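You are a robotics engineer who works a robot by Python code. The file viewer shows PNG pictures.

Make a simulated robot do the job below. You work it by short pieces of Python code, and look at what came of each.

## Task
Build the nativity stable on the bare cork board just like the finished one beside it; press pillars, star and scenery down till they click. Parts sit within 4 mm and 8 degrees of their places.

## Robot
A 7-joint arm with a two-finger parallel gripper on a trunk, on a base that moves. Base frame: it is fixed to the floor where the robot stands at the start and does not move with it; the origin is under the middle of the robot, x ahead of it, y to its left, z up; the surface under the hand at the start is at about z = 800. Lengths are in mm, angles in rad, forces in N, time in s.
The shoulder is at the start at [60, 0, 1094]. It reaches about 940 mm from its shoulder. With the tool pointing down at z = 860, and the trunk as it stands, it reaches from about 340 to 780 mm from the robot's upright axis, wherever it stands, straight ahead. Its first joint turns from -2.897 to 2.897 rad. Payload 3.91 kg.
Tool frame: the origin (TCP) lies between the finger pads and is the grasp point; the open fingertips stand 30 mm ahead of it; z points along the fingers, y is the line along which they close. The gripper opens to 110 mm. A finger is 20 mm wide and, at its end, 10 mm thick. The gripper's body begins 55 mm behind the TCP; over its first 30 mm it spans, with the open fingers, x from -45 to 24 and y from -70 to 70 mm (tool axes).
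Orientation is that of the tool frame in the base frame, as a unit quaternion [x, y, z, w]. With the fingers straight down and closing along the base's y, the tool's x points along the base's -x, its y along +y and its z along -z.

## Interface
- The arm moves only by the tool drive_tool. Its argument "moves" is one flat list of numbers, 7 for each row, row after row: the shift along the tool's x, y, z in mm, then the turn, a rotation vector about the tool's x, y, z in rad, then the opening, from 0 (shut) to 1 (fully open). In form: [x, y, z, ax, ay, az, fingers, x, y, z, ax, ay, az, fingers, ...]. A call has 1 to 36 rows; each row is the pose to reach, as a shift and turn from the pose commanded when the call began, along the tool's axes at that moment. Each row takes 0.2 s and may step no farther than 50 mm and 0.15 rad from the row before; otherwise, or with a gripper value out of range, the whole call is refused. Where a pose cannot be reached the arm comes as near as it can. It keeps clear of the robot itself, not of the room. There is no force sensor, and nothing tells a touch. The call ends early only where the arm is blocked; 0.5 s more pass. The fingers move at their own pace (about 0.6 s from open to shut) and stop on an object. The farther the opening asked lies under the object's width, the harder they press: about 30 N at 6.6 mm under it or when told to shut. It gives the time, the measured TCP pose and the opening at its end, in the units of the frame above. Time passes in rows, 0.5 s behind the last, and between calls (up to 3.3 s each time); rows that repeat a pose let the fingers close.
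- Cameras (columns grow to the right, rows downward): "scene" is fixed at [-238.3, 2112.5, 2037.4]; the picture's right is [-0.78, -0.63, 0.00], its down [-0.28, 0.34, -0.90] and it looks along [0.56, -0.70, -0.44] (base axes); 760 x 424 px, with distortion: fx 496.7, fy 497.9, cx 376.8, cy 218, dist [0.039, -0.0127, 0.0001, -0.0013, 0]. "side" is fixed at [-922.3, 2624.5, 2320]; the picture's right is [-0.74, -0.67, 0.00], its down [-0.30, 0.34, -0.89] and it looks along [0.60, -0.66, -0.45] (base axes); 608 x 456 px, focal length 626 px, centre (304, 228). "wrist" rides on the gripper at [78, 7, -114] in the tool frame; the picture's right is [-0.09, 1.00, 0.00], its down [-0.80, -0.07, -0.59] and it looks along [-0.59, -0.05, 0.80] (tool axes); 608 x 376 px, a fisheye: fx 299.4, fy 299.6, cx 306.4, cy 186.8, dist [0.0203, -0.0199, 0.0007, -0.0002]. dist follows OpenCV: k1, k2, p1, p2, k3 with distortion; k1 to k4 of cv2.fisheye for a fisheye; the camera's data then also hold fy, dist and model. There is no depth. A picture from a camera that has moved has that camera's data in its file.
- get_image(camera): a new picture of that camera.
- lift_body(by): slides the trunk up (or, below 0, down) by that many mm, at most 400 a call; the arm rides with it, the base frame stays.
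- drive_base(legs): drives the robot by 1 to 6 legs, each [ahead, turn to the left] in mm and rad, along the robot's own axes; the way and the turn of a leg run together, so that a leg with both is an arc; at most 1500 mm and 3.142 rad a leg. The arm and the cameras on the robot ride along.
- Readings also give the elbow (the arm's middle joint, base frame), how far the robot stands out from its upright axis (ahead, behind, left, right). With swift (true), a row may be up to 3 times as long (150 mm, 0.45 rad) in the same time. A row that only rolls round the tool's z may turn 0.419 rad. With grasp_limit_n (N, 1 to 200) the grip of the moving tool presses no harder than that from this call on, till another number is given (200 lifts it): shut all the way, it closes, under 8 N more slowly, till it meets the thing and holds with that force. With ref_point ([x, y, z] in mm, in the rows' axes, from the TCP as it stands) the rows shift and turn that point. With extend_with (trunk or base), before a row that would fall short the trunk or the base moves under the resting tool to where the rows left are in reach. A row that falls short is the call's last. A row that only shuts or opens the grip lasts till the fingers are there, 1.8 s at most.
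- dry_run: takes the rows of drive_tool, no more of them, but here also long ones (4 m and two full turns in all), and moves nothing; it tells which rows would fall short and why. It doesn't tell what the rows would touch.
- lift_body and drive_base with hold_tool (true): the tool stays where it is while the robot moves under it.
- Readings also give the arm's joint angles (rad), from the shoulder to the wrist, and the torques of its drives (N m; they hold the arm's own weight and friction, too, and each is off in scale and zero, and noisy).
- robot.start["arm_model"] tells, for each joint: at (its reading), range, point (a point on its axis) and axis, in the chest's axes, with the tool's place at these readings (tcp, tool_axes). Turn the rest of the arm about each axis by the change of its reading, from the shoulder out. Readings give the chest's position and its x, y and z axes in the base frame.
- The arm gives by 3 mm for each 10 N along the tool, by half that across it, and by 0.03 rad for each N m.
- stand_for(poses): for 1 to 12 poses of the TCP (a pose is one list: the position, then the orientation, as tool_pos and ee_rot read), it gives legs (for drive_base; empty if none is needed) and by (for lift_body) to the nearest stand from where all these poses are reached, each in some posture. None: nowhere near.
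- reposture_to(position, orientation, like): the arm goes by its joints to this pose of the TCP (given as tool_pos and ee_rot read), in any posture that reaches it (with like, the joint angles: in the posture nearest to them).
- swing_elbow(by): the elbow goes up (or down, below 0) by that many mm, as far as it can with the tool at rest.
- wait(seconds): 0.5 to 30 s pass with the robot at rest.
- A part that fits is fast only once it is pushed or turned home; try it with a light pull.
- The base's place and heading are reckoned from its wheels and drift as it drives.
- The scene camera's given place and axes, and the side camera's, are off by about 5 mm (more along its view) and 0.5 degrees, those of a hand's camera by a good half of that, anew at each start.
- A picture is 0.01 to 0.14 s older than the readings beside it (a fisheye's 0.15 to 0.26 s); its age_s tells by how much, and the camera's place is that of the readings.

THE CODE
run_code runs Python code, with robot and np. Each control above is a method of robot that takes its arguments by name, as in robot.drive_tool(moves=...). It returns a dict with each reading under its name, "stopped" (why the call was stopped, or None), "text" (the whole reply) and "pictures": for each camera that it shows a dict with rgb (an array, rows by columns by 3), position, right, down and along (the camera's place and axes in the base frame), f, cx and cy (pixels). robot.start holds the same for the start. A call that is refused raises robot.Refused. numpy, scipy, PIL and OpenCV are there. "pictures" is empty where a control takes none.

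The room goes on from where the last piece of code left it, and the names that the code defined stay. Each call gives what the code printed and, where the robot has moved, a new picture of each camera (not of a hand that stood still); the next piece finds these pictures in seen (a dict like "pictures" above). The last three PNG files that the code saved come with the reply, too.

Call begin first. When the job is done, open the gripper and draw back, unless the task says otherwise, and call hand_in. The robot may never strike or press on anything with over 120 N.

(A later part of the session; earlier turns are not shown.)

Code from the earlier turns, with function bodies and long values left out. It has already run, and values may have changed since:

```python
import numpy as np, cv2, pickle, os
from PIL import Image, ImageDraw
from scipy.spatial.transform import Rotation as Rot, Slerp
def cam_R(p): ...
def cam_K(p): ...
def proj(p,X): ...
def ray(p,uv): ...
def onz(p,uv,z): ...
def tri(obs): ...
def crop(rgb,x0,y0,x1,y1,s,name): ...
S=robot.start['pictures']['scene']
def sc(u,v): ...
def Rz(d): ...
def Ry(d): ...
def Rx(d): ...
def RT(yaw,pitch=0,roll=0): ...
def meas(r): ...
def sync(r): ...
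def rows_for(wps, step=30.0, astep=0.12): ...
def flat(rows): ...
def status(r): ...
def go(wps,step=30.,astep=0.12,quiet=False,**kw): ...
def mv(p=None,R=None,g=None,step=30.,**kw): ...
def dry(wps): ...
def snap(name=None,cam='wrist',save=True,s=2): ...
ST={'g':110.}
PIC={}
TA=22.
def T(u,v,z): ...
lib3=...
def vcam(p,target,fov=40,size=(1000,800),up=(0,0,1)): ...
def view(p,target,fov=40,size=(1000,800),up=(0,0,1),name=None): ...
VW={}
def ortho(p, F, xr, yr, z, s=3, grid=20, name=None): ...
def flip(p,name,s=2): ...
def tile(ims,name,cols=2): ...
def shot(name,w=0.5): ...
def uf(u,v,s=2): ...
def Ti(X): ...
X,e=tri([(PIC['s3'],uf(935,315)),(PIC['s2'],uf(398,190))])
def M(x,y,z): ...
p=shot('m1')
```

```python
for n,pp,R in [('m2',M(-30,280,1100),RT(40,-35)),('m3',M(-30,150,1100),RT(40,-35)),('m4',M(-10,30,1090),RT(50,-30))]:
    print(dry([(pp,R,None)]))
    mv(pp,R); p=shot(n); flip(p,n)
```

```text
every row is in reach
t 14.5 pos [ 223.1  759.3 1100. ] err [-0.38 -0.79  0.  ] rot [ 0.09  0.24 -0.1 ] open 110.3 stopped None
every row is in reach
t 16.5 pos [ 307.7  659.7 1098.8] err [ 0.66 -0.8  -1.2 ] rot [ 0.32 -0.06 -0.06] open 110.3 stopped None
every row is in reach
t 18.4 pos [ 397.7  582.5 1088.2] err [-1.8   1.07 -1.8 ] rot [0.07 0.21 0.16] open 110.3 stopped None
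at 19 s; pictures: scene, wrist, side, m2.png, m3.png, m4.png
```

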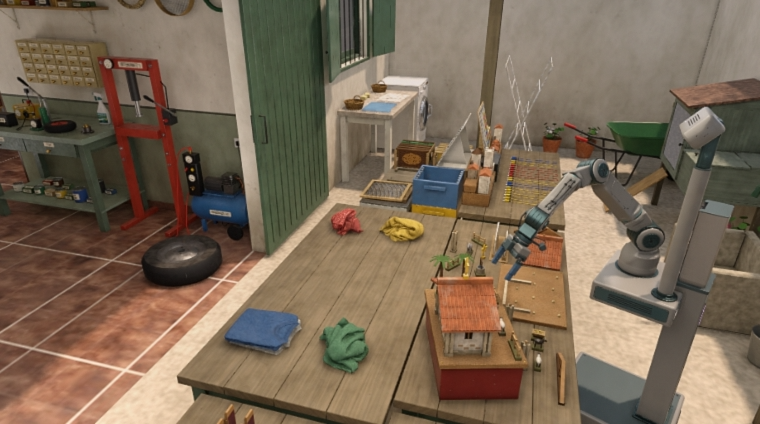

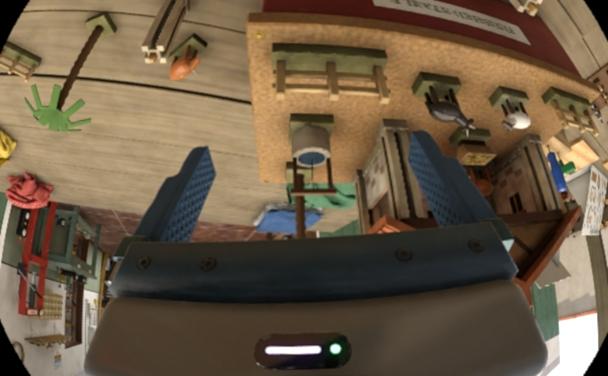

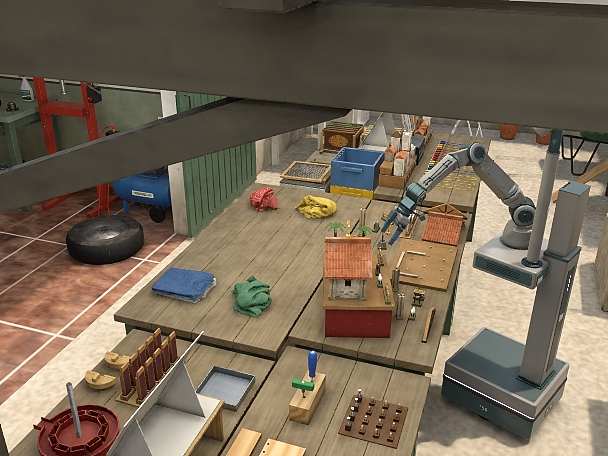

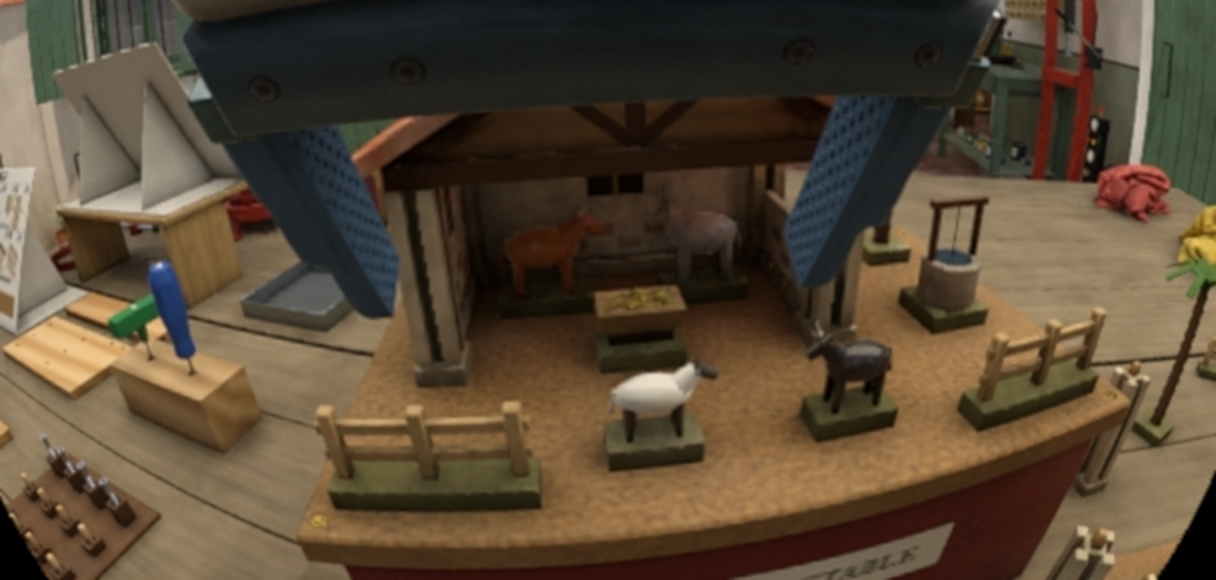

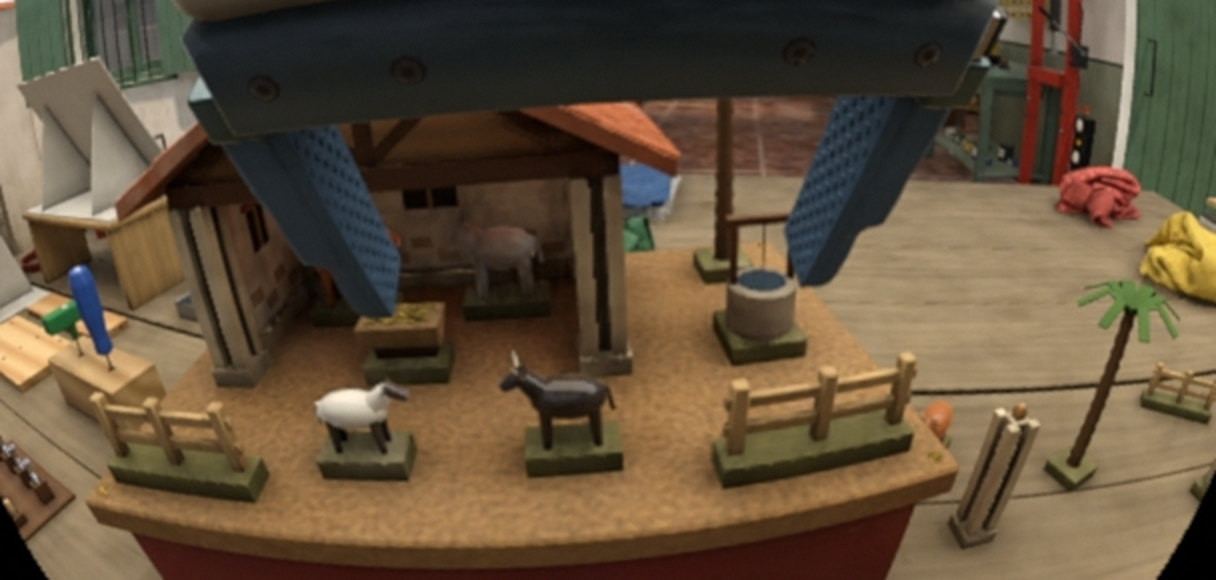

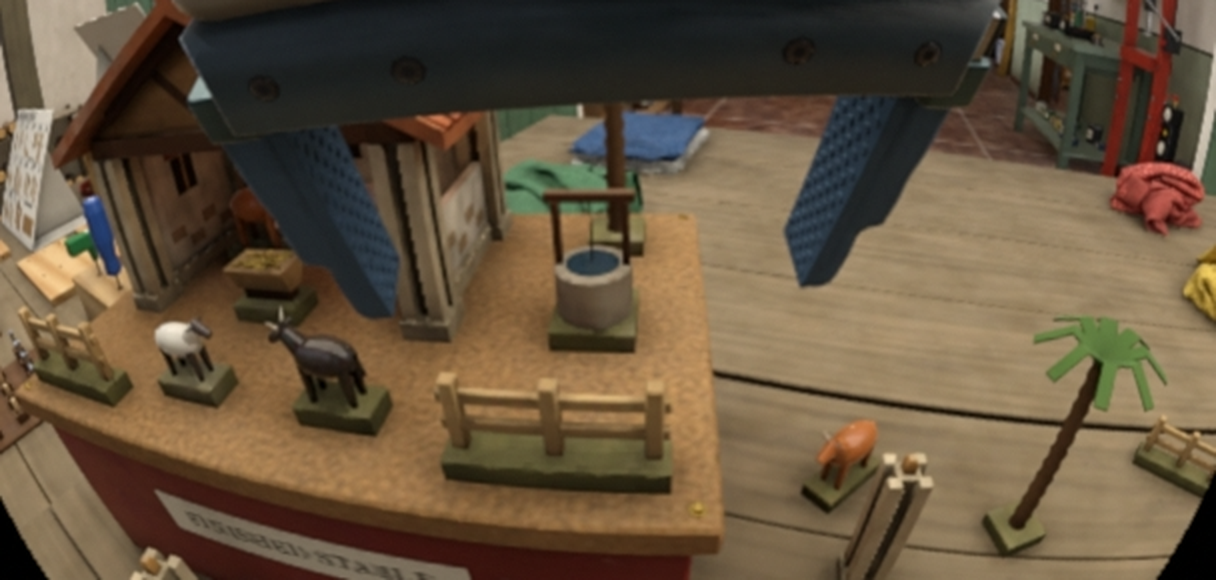

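```python
L=[('m5',M(70,-50,1130),RT(105,-45)),('m6',M(70,-20,1230),RT(105,-35))]
for n,pp,R in L:
    d=dry([(pp,R,None)]);print(d)
    if 'every row' in d:
        mv(pp,R); p=shot(n); flip(p,n)
for pp,R in [(M(60,240,1300),RT(55,-25)),(M(30,240,1290),RT(55,-30))]:
    print(dry([(pp,R,None)]))
```

```text
every row is in reach
t 21.1 pos [ 512.5  570.6 1129.8] err [ 0.29 -0.97 -0.2 ] rot [0.28 0.16 0.  ] open 110.3 stopped None
every row is in reach
t 22.8 pos [ 491.4  595.  1229. ] err [-1.52  0.44 -1.  ] rot [ 0.01  0.22 -0.02] open 110.3 stopped None
would fall short: row 1 (row 1: the arm is stretched; short by 225.0 mm and 0.733 rad; no clear posture reaches the last pose from here; with extend_with the robot looks for a place from which the rows are in reach)
would fall short: row 1 (row 1: the arm is stretched; short by 137.0 mm and 0.436 rad; no clear posture reaches the last pose from here; with extend_with the robot looks for a place from which the rows are in reach)
at 23 s; pictures: scene, wrist, side, m5.png, m6.png
```

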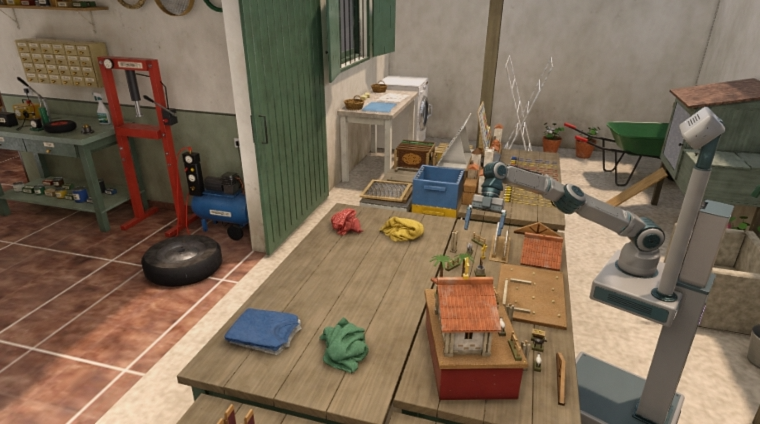

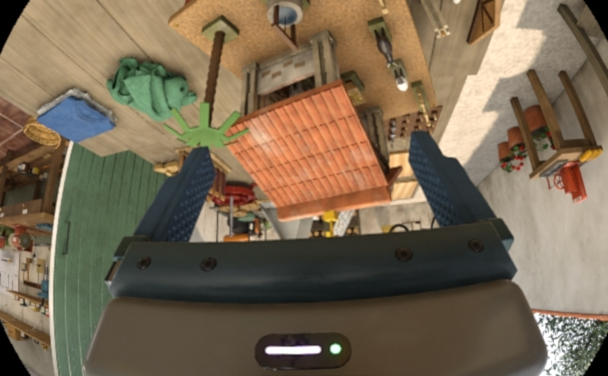

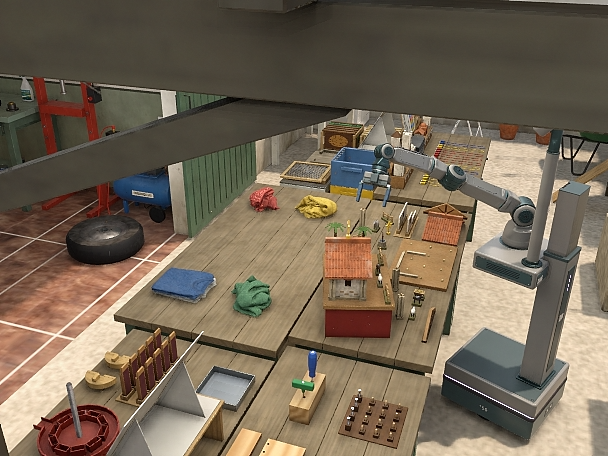

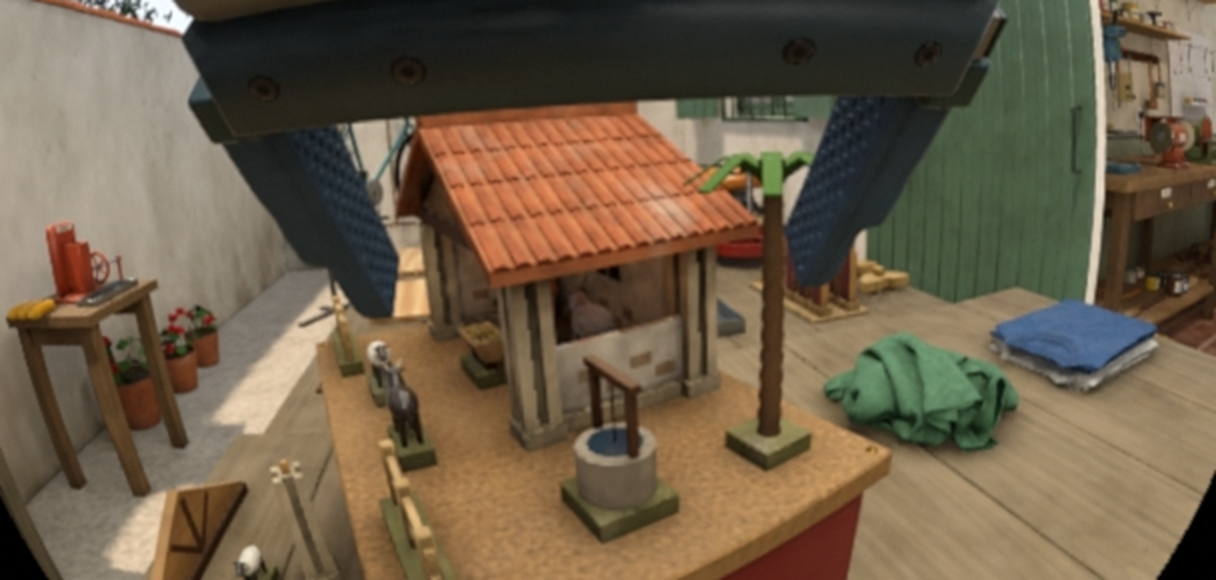

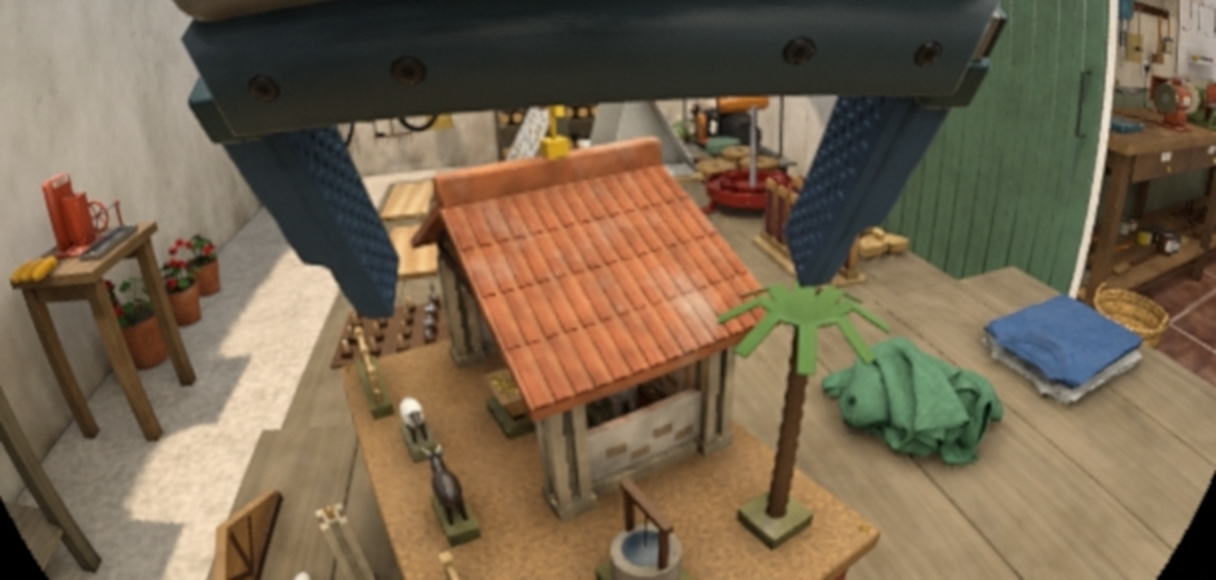

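```python
L=[('m7',M(70,-20,1240),RT(105,-52))]
for n,pp,R in L:
    d=dry([(pp,R,None)]);print(d)
    if 'every row' in d:
        mv(pp,R); p=shot(n); flip(p,n)
go([(T(640,200,1150),RT(60,-20),None),(T(690,-110,1060),RT(10,-5),None)]); p=shot('s4'); flip(p,'s4')
mv(T(520,-230,1060),RT(10,0)); p=shot('s5'); flip(p,'s5')
```

```text
every row is in reach
t 24.4 pos [ 492.4  595.8 1238.5] err [-0.52  1.24 -1.5 ] rot [ 0.23 -0.08 -0.13] open 110.3 stopped None
t 29.1 pos [ 679.1  154.  1059.3] err [-1.86 -2.49 -0.7 ] rot [-0.11  0.16  0.1 ] open 110.3 stopped None
t 31.3 pos [ 569.3  -19.5 1060.3] err [ 1.   -1.04  0.3 ] rot [-0.12  0.1  -0.02] open 110.3 stopped None
at 32 s; pictures: scene, wrist, side, m7.png, s4.png, s5.png
```

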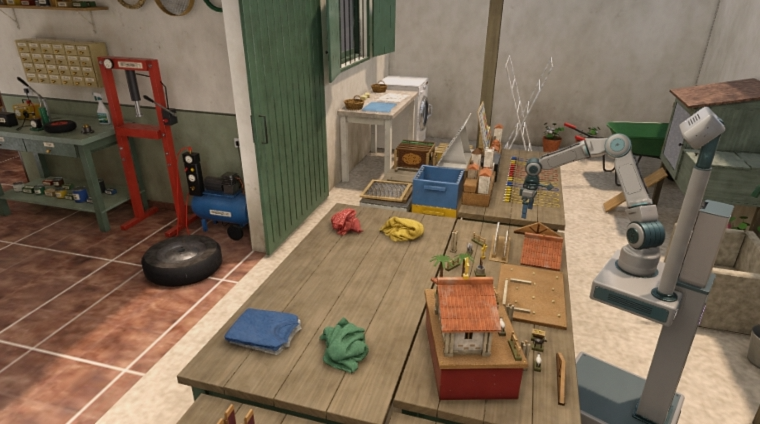

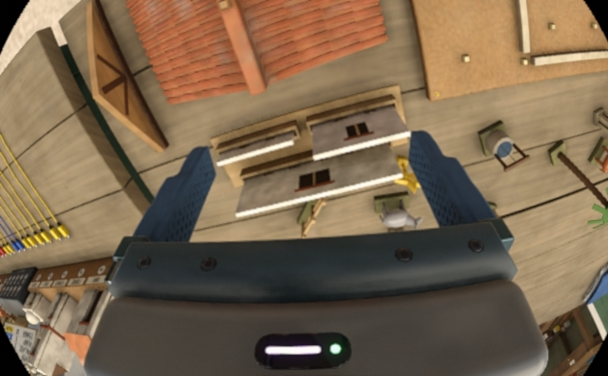

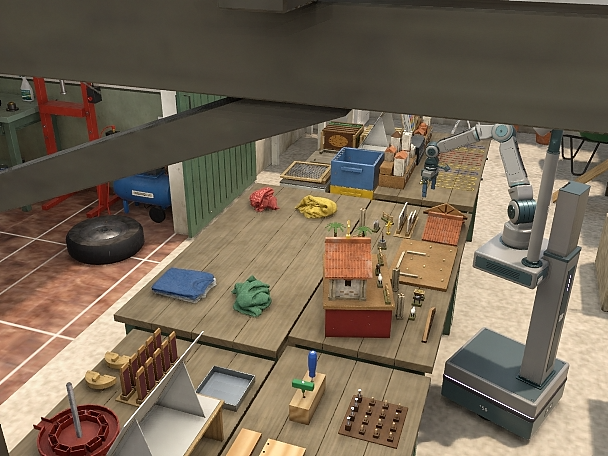

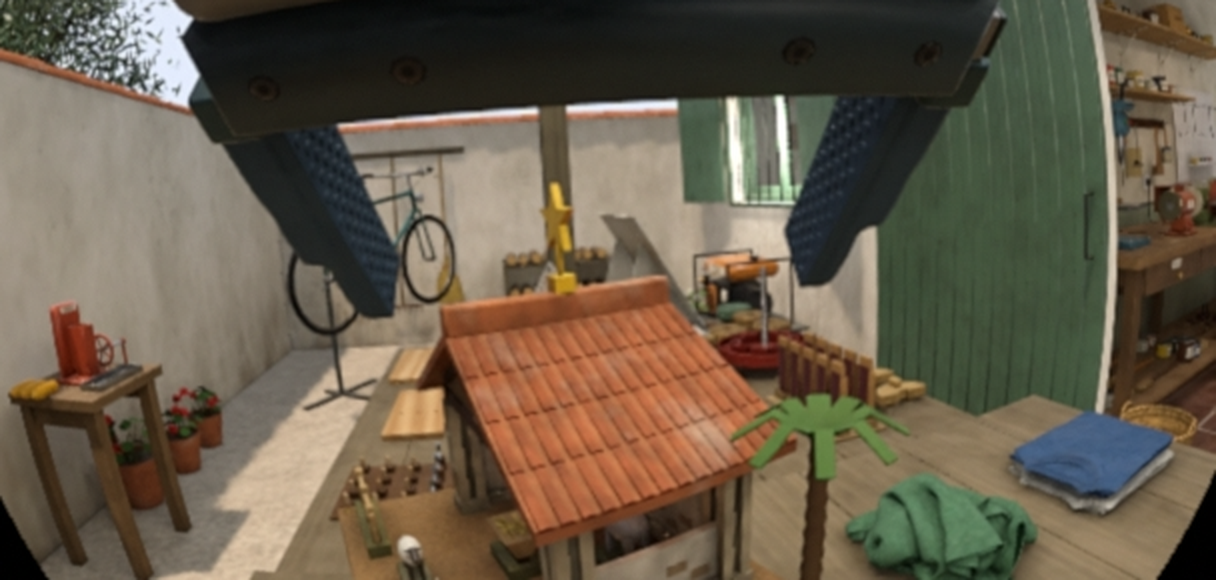

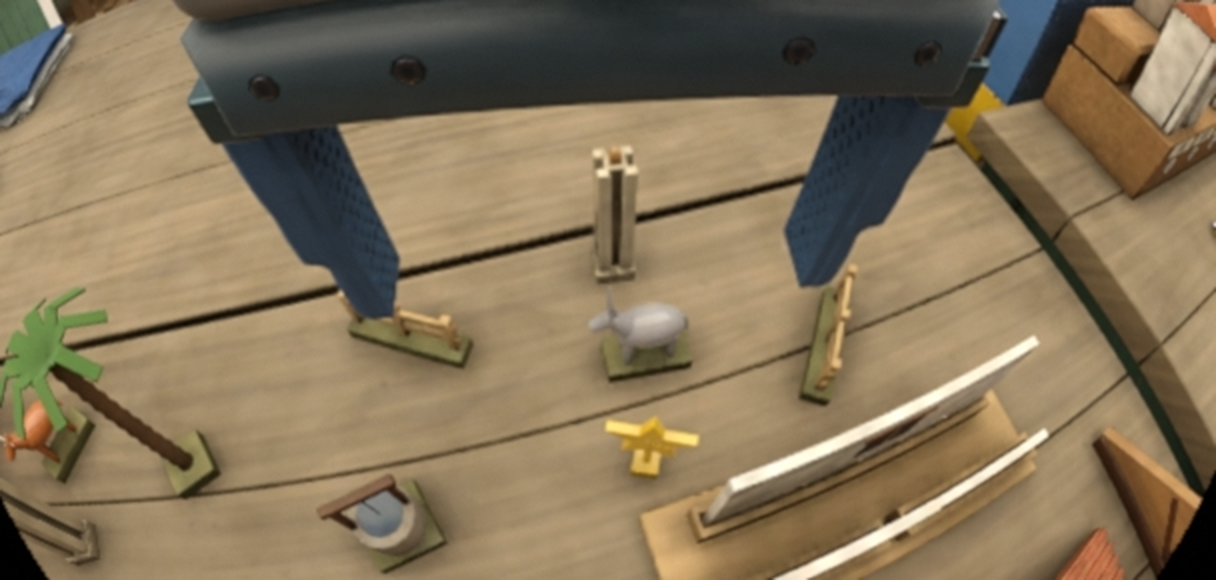

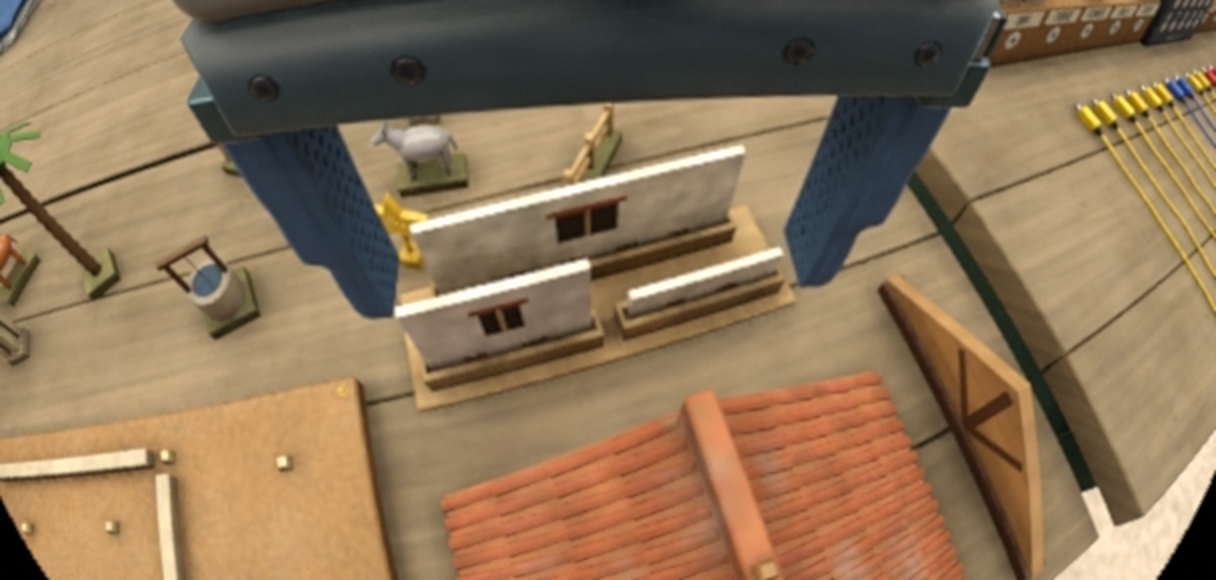

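```python
C=[(470,30,970,22,0),(470,200,970,22,0),(420,120,980,22,-25),(560,120,980,22,25),(480,150,970,70,0),(480,170,970,112,0),(500,100,980,112,-25),(480,120,970,160,0),(480,120,990,22,10),(480,100,970,-25,0),(480,80,970,-68,0),(500,160,980,-68,-25),(480,120,970,-115,0),(450,120,1080,22,0)]
ims=[]
for i,(u,v,z,yw,pt) in enumerate(C):
    d=dry([(T(u,v,z),RT(yw,pt),None)])
    if 'every row' not in d: print(i,d); continue
    if i==0: go([(T(u,v,1060),RT(yw,pt),None)],quiet=True)
    mv(T(u,v,z),RT(yw,pt)); p=shot('c%d'%i,1.0); ims.append(p['rgb'][:260]); print('   ',p['tool_pos']-p['cmd_p'])
tile(ims[:8],'t1');tile(ims[8:],'t2')
```

```text
t 35.2 pos [422.8 203.3 969.8] err [-1.74 -0.58 -0.2 ] rot [-0.25  0.07  0.15] open 110.3 stopped None
    [-1.44 -0.38  0.1 ]
t 37.8 pos [360.1 360.2 968.9] err [-0.76 -1.3  -1.1 ] rot [-0.36  0.05  0.15] open 110.3 stopped None
    [-0.76 -1.3  -1.  ]
t 40.0 pos [344.8 269.9 979.2] err [ 0.34  1.3  -0.8 ] rot [0.23 0.2  0.27] open 110.3 stopped None
    [ 0.24  1.5  -1.  ]
t 43.0 pos [473.9 321.1 979.4] err [-0.37  0.06 -0.6 ] rot [-0.07 -0.08 -0.03] open 110.3 stopped None
    [ 0.73 -0.74 -1.2 ]
t 46.1 pos [388.4 318.6 969. ] err [-0.46 -0.29 -1.  ] rot [0.03 0.16 0.21] open 110.3 stopped None
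    [-0.06 -0.19 -0.4 ]
t 48.8 pos [382.  337.4 970.2] err [ 0.63 -0.03  0.2 ] rot [-0.16 -0.03 -0.08] open 110.3 stopped None
    [ 0.63 -0.23  0.2 ]
t 51.1 pos [427.6 278.8 980.7] err [ 1.47 -1.22  0.7 ] rot [-0.03 -0.03 -0.04] open 110.3 stopped None
    [ 1.37 -1.12  0.8 ]
t 54.1 pos [400.7 289.6 970.4] err [ 0.6  -1.47  0.4 ] rot [0.02 0.11 0.08] open 110.3 stopped None
    [ 0.5  -1.37  0.4 ]
t 59.6 pos [399.5 290.3 989. ] err [-0.6  -0.77 -1.  ] rot [-0.17  0.02 -0.11] open 110.3 stopped None
    [-0.5  -0.67 -1.1 ]
t 62.4 pos [406.8 270.3 969.8] err [-0.79 -2.23 -0.2 ] rot [-0.16 -0.2  -0.07] open 110.3 stopped None
    [-0.49 -2.23 -0.2 ]
t 65.1 pos [414.2 252.6 970.2] err [-0.88 -1.39  0.2 ] rot [-0.  -0.  -0.4] open 110.3 stopped None
    [-0.78 -1.49  0.1 ]
t 67.5 pos [403.3 336.  979.3] err [-0.35  0.35 -0.7 ] rot [-0.18 -0.16 -0.34] open 110.3 stopped None
    [-1.25 -0.75 -0.4 ]
t 70.4 pos [400.1 291.6 969.2] err [ 0.    0.53 -0.8 ] rot [ 0.25  0.03 -0.  ] open 110.3 stopped None
    [ 0.    0.33 -0.9 ]
t 75.9 pos [ 373.8  278.9 1078.9] err [ 1.52 -0.94 -1.1 ] rot [0.   0.   0.15] open 110.3 stopped None
    [ 0.52  0.36 -1.8 ]
at 77 s; pictures: scene, wrist, side, t1.png, t2.png
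```

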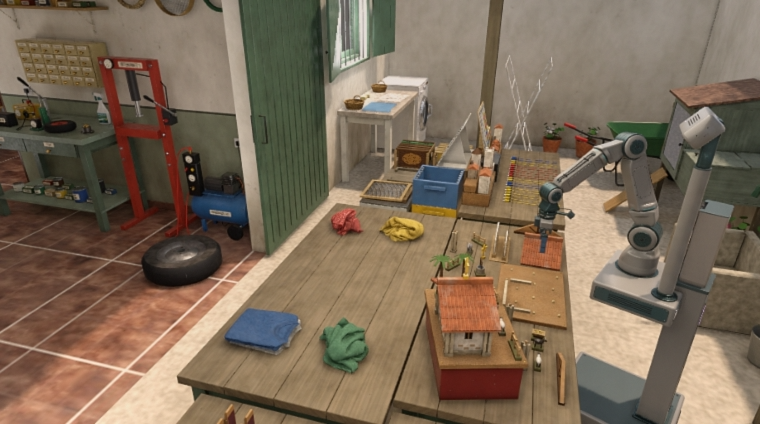

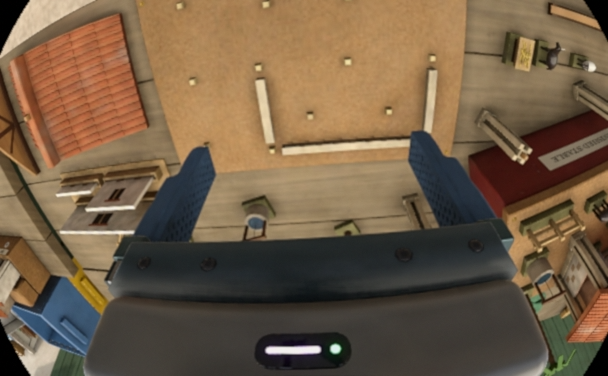

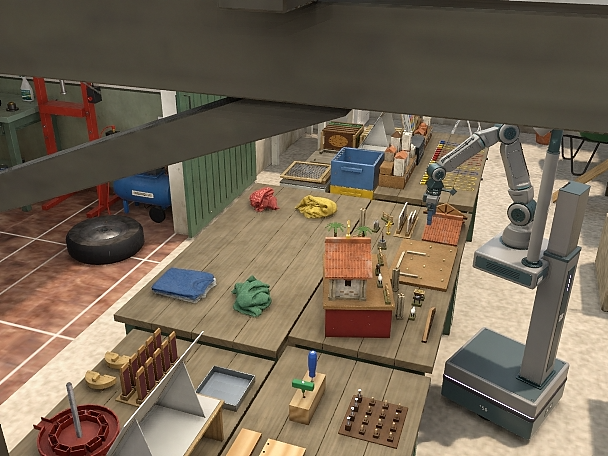

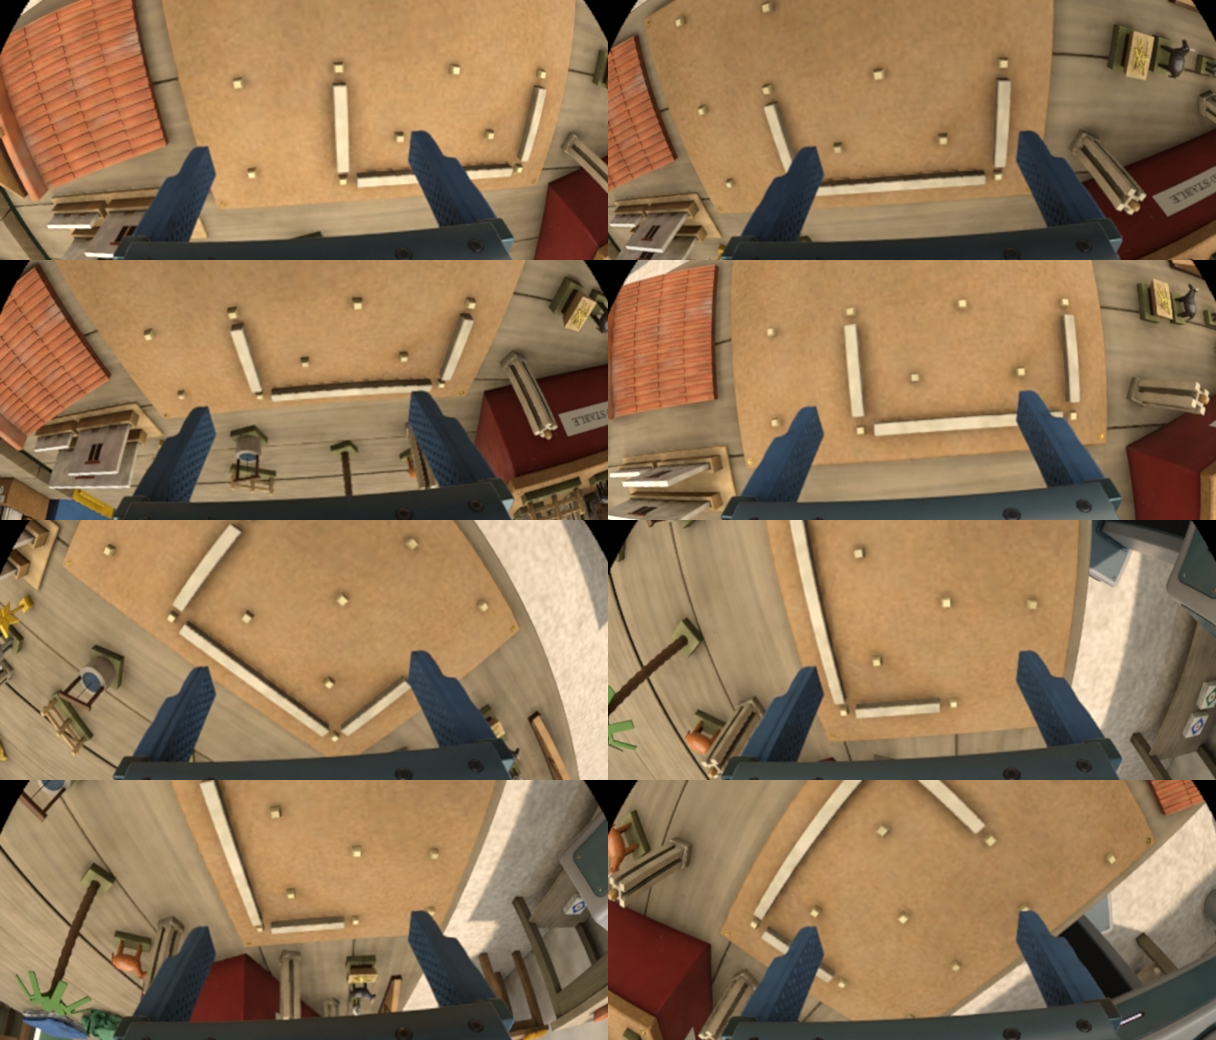

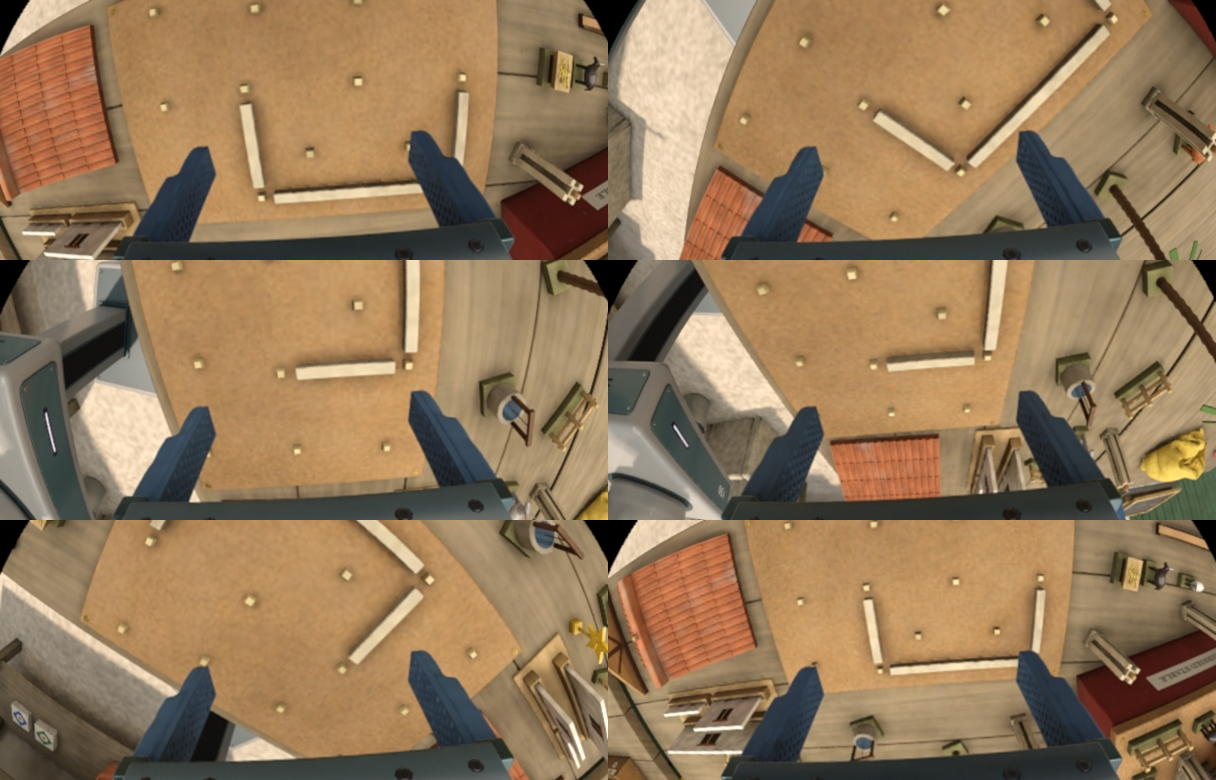

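```python
PEG0=dict(PBL=(577,280),PBR=(577,57),PFL=(455,280),PFR=(455,57),ox=(529,222),donkey=(529,115),manger=(458,168),well=(461,-34),palm=(562,-36),sheep=(378,172),goat=(378,77),fenceL=(357,269),fenceR=(358,-30))
# gripper mask (open fingers)
GM=np.zeros((376,608),np.uint8)
cv2.fillPoly(GM,[np.array([(0,376),(90,300),(100,265),(115,232),(165,170),(195,140),(212,140),(221,172),(198,232),(300,229),(432,220),(403,165),(408,126),(430,126),(450,150),(465,158),(500,210),(520,220),(525,280),(608,376)])],1)
cv2.circle(GM,(306,187),330+200,1,400-20)
def patch(p,c,z,half=12,s=4,F=None):
    F=F or T
    g=np.arange(-half*s,half*s+1)/s
    Y,X=np.meshgrid(c[1]-g,c[0]-g)
    o=F(0,0,z);ex=F(1,0,z)-o;ey=F(0,1,z)-o
    m=proj(p,o+X.reshape(-1,1)*ex+Y.reshape(-1,1)*ey).astype(np.float32).reshape(len(g),len(g),2)
    return cv2.remap(p['rgb'],m[...,0],m[...,1],cv2.INTER_CUBIC),X,Y,m
names=['c%d'%i for i in range(14)]+['s1b']
ims=[]
for n in names:
    for k,c in PEG0.items():
        im,X,Y,m=patch(PIC[n],c,822,12,3); ims.append(im)
tile(ims,'t1',13)
```

```text
at 77 s; pictures: t1.png
```

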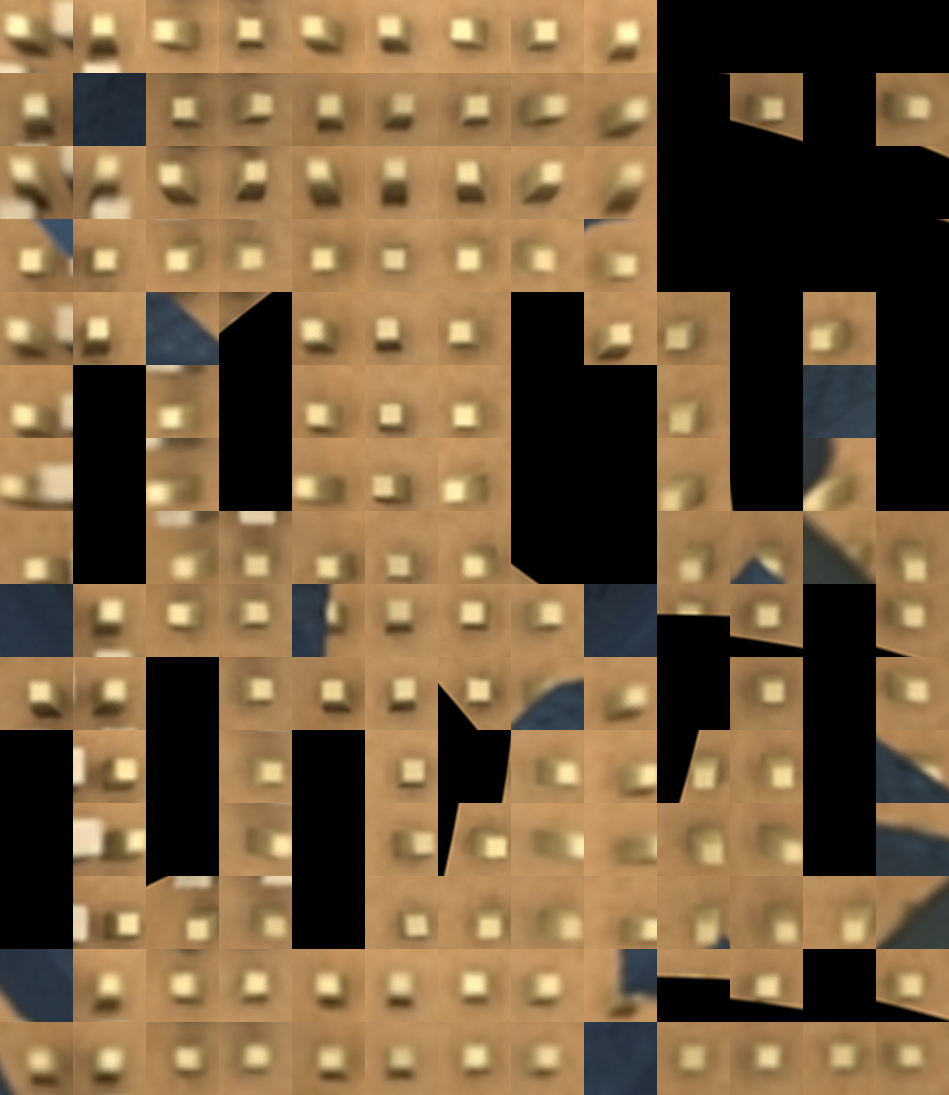

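```python
from scipy.optimize import least_squares
from scipy import ndimage as ndi
Rs=[];ts=[]
for n,p in PIC.items():
    Rt=Rot.from_quat(p['ee_rot']).as_matrix();Rs.append(Rt.T@cam_R(p));ts.append(Rt.T@(p['position']-p['tool_pos']))
Rtc0=Rot.from_matrix(np.array(Rs)).mean().as_matrix();ttc0=np.mean(ts,0);print(Rtc0.round(4).tolist(),ttc0,np.std(ts,0))
def rawtool(p):
    Rc=Rot.from_matrix(cam_R(p)).as_matrix();Rt=Rc@Rtc0.T
    return p['position']-Rt@ttc0,Rt
def withpose(p,pt,Rt,ttc,Rtc):
    q=dict(p);Rc=Rt@Rtc;q['position']=pt+Rt@ttc;q['right'],q['down'],q['along']=Rc[:,0],Rc[:,1],Rc[:,2];q['pt']=pt;q['Rt']=Rt;return q
def detect(p,c,z,half=9,F=None,mask=GM,sq=7.0):
    im,X,Y,m=patch(p,c,z,half,4,F)
    mi=np.round(m).astype(int)
    if mi[...,0].min()<2 or mi[...,1].min()<2 or mi[...,0].max()>605 or mi[...,1].max()>373: return None
    if mask is not None and mask[mi[...,1],mi[...,0]].any(): return None
    g=im[...,1].astype(float)*.5+im[...,2]*.5
    gs=ndi.gaussian_filter(g,4)
    lab,nl=ndi.label(gs==ndi.maximum_filter(gs,15))
    pk=[(gs[tuple(np.argwhere(lab==i+1)[0])],np.argwhere(lab==i+1)[0]) for i in range(nl)]
    n=g.shape[0];pk=[q for q in pk if 10<q[1][0]<n-10 and 10<q[1][1]<n-10]
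    if not pk: return None
    val,ij=max(pk,key=lambda q:q[0]);bg=np.median(g)
    if val-bg<18: return None
    w=np.clip((g-bg)/(val-bg)-.45,0,.35);lab,_=ndi.label(w>0);w=w*(lab==lab[tuple(ij)])
    if w[0].any() or w[-1].any() or w[:,0].any() or w[:,-1].any(): return None
    x=(w*X).sum()/w.sum();y=(w*Y).sum()/w.sum()
    F=F or T
    return proj(p,F(x,y,z))[0],(w>0).sum()/16
keys=list(PEG0)
def runBA(obs,names,X0,sp=0.5,sr=0.1,usecmd=False):
    base=[(PIC[n]['cmd_p'],PIC[n]['cmd_R']) if usecmd else rawtool(PIC[n]) for n in names]
    def unpack(x):
        ttc=ttc0+x[:3];Rtc=Rot.from_rotvec(np.radians(x[3:6])).as_matrix()@Rtc0
        X=x[6:6+3*len(X0)].reshape(-1,3);d=x[6+3*len(X0):].reshape(-1,6)
        cams={n:withpose(PIC[n],b[0]+e[:3],Rot.from_rotvec(np.radians(e[3:])).as_matrix()@b[1],ttc,Rtc) for n,b,e in zip(names,base,d)}
        return ttc,Rtc,X,d,cams
    by={n:[o for o in obs if o[0]==n] for n in names}
    def f(x):
        ttc,Rtc,X,d,cams=unpack(x);r=[]
        for n in names:
            if by[n]: r.append(((proj(cams[n],X[[o[1] for o in by[n]]])-np.array([o[2] for o in by[n]]))/0.25).ravel())
        r+=[(d[:,:3]/sp).ravel(),(d[:,3:]/sr).ravel(),x[:3]/3,x[3:6]/.4]
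        return np.concatenate(r)
    s=least_squares(f,np.concatenate([np.zeros(6),X0.ravel(),np.zeros(6*len(names))]),loss='soft_l1',f_scale=1.5)
    no=sum(len(b) for b in by.values())
    print('cost',s.cost,'n',no,'px rms',np.sqrt(np.mean((s.fun[:2*no]*.25)**2)),'mount',s.x[:6],'sd',np.sqrt(np.diag(np.linalg.inv(s.jac.T@s.jac)))[:9])
    return unpack(s.x)
obs=[]
for n in names:
    for i,k in enumerate(keys):
        d=detect(PIC[n],PEG0[k],824,11)
        if d is not None: obs.append((n,i,d[0]))
X0=np.array([T(*PEG0[k],824) for k in keys])
ttc,Rtc,X,d,cams=runBA(obs,names,X0)
for it in range(2):
    obs=[];ar=[]
    for n in names:
        for i,k in enumerate(keys):
            t=Ti(X[i]);dd=detect(cams[n],t[:2],t[2],8)
            v=X[i]-cams[n]['position']
            if dd is not None and -v[2]/np.linalg.norm(v)>.68: obs.append((n,i,dd[0]));ar.append(dd[1])
    ttc,Rtc,X,d,cams=runBA(obs,names,X)
print(np.sqrt(np.median(ar)))
for k,x in zip(keys,X): print(k,Ti(x))
print(d)
_=runBA(obs,names,X,usecmd=True);print(_[3].std(0),d.std(0))
```

```text
[[-0.0884, -0.8012, -0.5918], [0.9961, -0.0711, -0.0525], [-0.0001, -0.5941, 0.8044]] [  77.82    6.9  -113.73] [0.9  1.27 1.09]
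cost 39.63579346024885 n 103 px rms 0.08153020877007364 mount [ 2.5  -0.91  2.51  0.22 -0.03 -0.17] sd [0.46 0.37 1.08 0.06 0.08 0.15 0.56 0.74 0.99]
cost 38.977945172329086 n 104 px rms 0.08176312226422869 mount [ 2.63 -0.84  2.31  0.25 -0.05 -0.22] sd [0.43 0.36 1.07 0.06 0.07 0.15 0.56 0.76 1.02]
cost 38.92227617920014 n 104 px rms 0.08164190581197292 mount [ 2.64 -0.85  2.31  0.25 -0.05 -0.22] sd [0.43 0.36 1.06 0.06 0.07 0.15 0.56 0.76 1.02]
6.327025367421882
PBL [570.82 276.78 826.72]
PBR [572.65  57.44 826.67]
PFL [451.28 275.74 826.58]
PFR [453.16  56.82 826.75]
ox [524.59 219.67 826.52]
donkey [525.38 115.01 826.87]
manger [455.27 166.29 826.67]
well [459.01 -32.87 826.75]
palm [556.71 -37.33 826.46]
sheep [375.75 170.39 826.82]
goat [376.69  76.12 827.46]
fenceL [355.01 264.82 826.86]
fenceR [357.59 -28.84 826.6 ]
[[ 0.09  0.35 -1.01 -0.04 -0.02  0.03]
 [ 0.14 -0.04 -0.07  0.   -0.01 -0.09]
 [ 0.75 -0.23  0.01 -0.   -0.05 -0.06]
 [ 0.54 -0.48  0.12 -0.04 -0.04  0.05]
 [ 0.14 -1.1  -0.62 -0.1  -0.05 -0.08]
 [ 0.13 -0.37 -0.01 -0.08  0.01  0.01]
 [-0.38 -0.07 -0.44 -0.01  0.   -0.01]
 [-0.66  0.11  1.21  0.04  0.1  -0.04]
 [-1.19 -0.14 -0.89 -0.01  0.1   0.06]
 [-0.   -0.54  1.85  0.01 -0.03  0.  ]
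 [ 0.46  0.37 -0.11  0.04 -0.03  0.04]
 [-0.08  0.31  0.08  0.03  0.01  0.01]
 [-0.43  0.24  0.01  0.02  0.04 -0.03]
 [ 0.2   0.78  0.09  0.11 -0.04  0.08]
 [-0.12  0.55  0.92  0.09  0.01  0.03]]
cost 41.27308579444216 n 104 px rms 0.09283351796996686 mount [ 3.87 -0.6   1.    0.29 -0.08 -0.2 ] sd [0.44 0.38 1.03 0.06 0.07 0.17 0.61 0.77 0.95]
[0.44 0.54 0.41 0.08 0.05 0.09] [0.47 0.47 0.73 0.05 0.05 0.05]
at 77 s; pictures: none, as the robot has not moved
```

```python
def runBA2(obs,names,X0,sp=0.55,sr=0.07):
    base=[rawtool(PIC[n]) for n in names]
    def unpack(x):
        ttc=ttc0+x[:3];Rtc=Rot.from_rotvec(np.radians(x[3:6])).as_matrix()@Rtc0
        X=x[6:6+3*len(X0)].reshape(-1,3);d=x[6+3*len(X0):].reshape(-1,6)
        cams={n:withpose(PIC[n],b[0]+e[:3],Rot.from_rotvec(np.radians(e[3:])).as_matrix()@b[1],ttc,Rtc) for n,b,e in zip(names,base,d)}
        return ttc,Rtc,X,d,cams
    by={n:[o for o in obs if o[0]==n] for n in names}
    def f(x):
        ttc,Rtc,X,d,cams=unpack(x);r=[]
        for n in names:
            if by[n]: r.append(((proj(cams[n],X[[o[1] for o in by[n]]])-np.array([o[2] for o in by[n]]))/0.15).ravel())
        r+=[(d[:,:3]/sp).ravel(),(d[:,3:]/sr).ravel(),x[:3]/3,x[3:6]/.4,(X[:,2]-X[:,2].mean())/.1]
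        N=np.linalg.norm
        r.append(np.array([N(X[0]-X[1])-220,N(X[2]-X[3])-220,N(X[0]-X[2])-120,N(X[1]-X[3])-120])/.3)
        return np.concatenate(r)
    s=least_squares(f,np.concatenate([np.zeros(6),X0.ravel(),np.zeros(6*len(names))]),loss='soft_l1',f_scale=1.5)
    print('cost',s.cost,'mount',s.x[:6])
    return unpack(s.x)
ttc,Rtc,X,d,cams=runBA2(obs,names,X)
Bo=X[:4].mean(0);ey=(X[0]+X[2]-X[1]-X[3]);ex=(X[0]+X[1]-X[2]-X[3])
BA_=np.degrees(np.arctan2(ey[1],ey[0]))-90;print(Bo,BA_,np.degrees(np.arctan2(ex[1],ex[0])))
ZP=Bo[2];Bo=Bo*[1,1,0]
def B(x,y,z): return Bo+Rz(BA_)@np.array([x,y,z],float)
def Bi(X): return (np.asarray(X)-Bo)@Rz(BA_)
PEG={k:Bi(x) for k,x in zip(keys,X)}
for k in PEG: print(k,PEG[k])
def cal(p):
    pt,Rt=rawtool(p);return withpose(p,pt,Rt,ttc,Rtc)
CAM={n:cams.get(n) or cal(p) for n,p in PIC.items()}
pickle.dump(dict(ttc=ttc,Rtc=Rtc,ttc0=ttc0,Rtc0=Rtc0,Bo=Bo,BA_=BA_,PEG=PEG),open('/workdir/cal.pkl','wb'))
# cork plane height by texture agreement
def hp(im,a=1.0,b=5): 
    g=im.astype(float).mean(2);return ndi.gaussian_filter(g,a)-ndi.gaussian_filter(g,b)
for z in np.arange(814,823,1.0):
    A=[hp(ortho(CAM[n],B,(-50,0),(-90,-15),z,2,0)) for n in ['c0','c2','c3','c9','c12']]
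    print(z,np.round([np.corrcoef(A[i].ravel(),A[j].ravel())[0,1] for i,j in [(0,1),(0,2),(1,2),(0,3),(1,4),(3,4)]],2))
ortho(CAM['s2'],B,(60,380),(-330,230),808,2,name='o1')
ortho(CAM['s1b'],B,(-200,120),(-280,460),808,2,name='o2')
```

```text
cost 58.092303449244085 mount [ 2.8  -0.84  1.57  0.25 -0.03 -0.22]
[412.32 346.53 826.43] 22.472745786208336 22.416823399344242
PBL [ 60.   110.02 826.44]
PBR [  59.95 -110.13  826.42]
PFL [-60.   109.91 826.39]
PFR [ -59.95 -109.8   826.45]
ox [ 13.05  53.01 826.4 ]
donkey [ 13.03 -52.   826.48]
manger [-56.92   0.06 826.41]
well [ -54.82 -199.82  826.44]
palm [  43.08 -204.95  826.4 ]
sheep [-136.74    4.87  826.44]
goat [-136.8   -90.01  826.46]
fenceL [-156.78   99.87  826.43]
fenceR [-156.61 -194.94  826.42]
814.0 [ 0.24  0.18 -0.03  0.32 -0.06  0.55]
815.0 [0.45 0.4  0.11 0.52 0.05 0.69]
816.0 [0.65 0.62 0.37 0.71 0.32 0.81]
817.0 [0.82 0.8  0.69 0.85 0.66 0.89]
818.0 [0.91 0.91 0.9  0.93 0.9  0.94]
819.0 [0.92 0.92 0.9  0.92 0.9  0.93]
820.0 [0.83 0.82 0.7  0.83 0.66 0.88]
821.0 [0.67 0.65 0.4  0.68 0.33 0.78]
822.0 [0.47 0.43 0.15 0.49 0.08 0.65]
at 77 s; pictures: o1.png, o2.png
```

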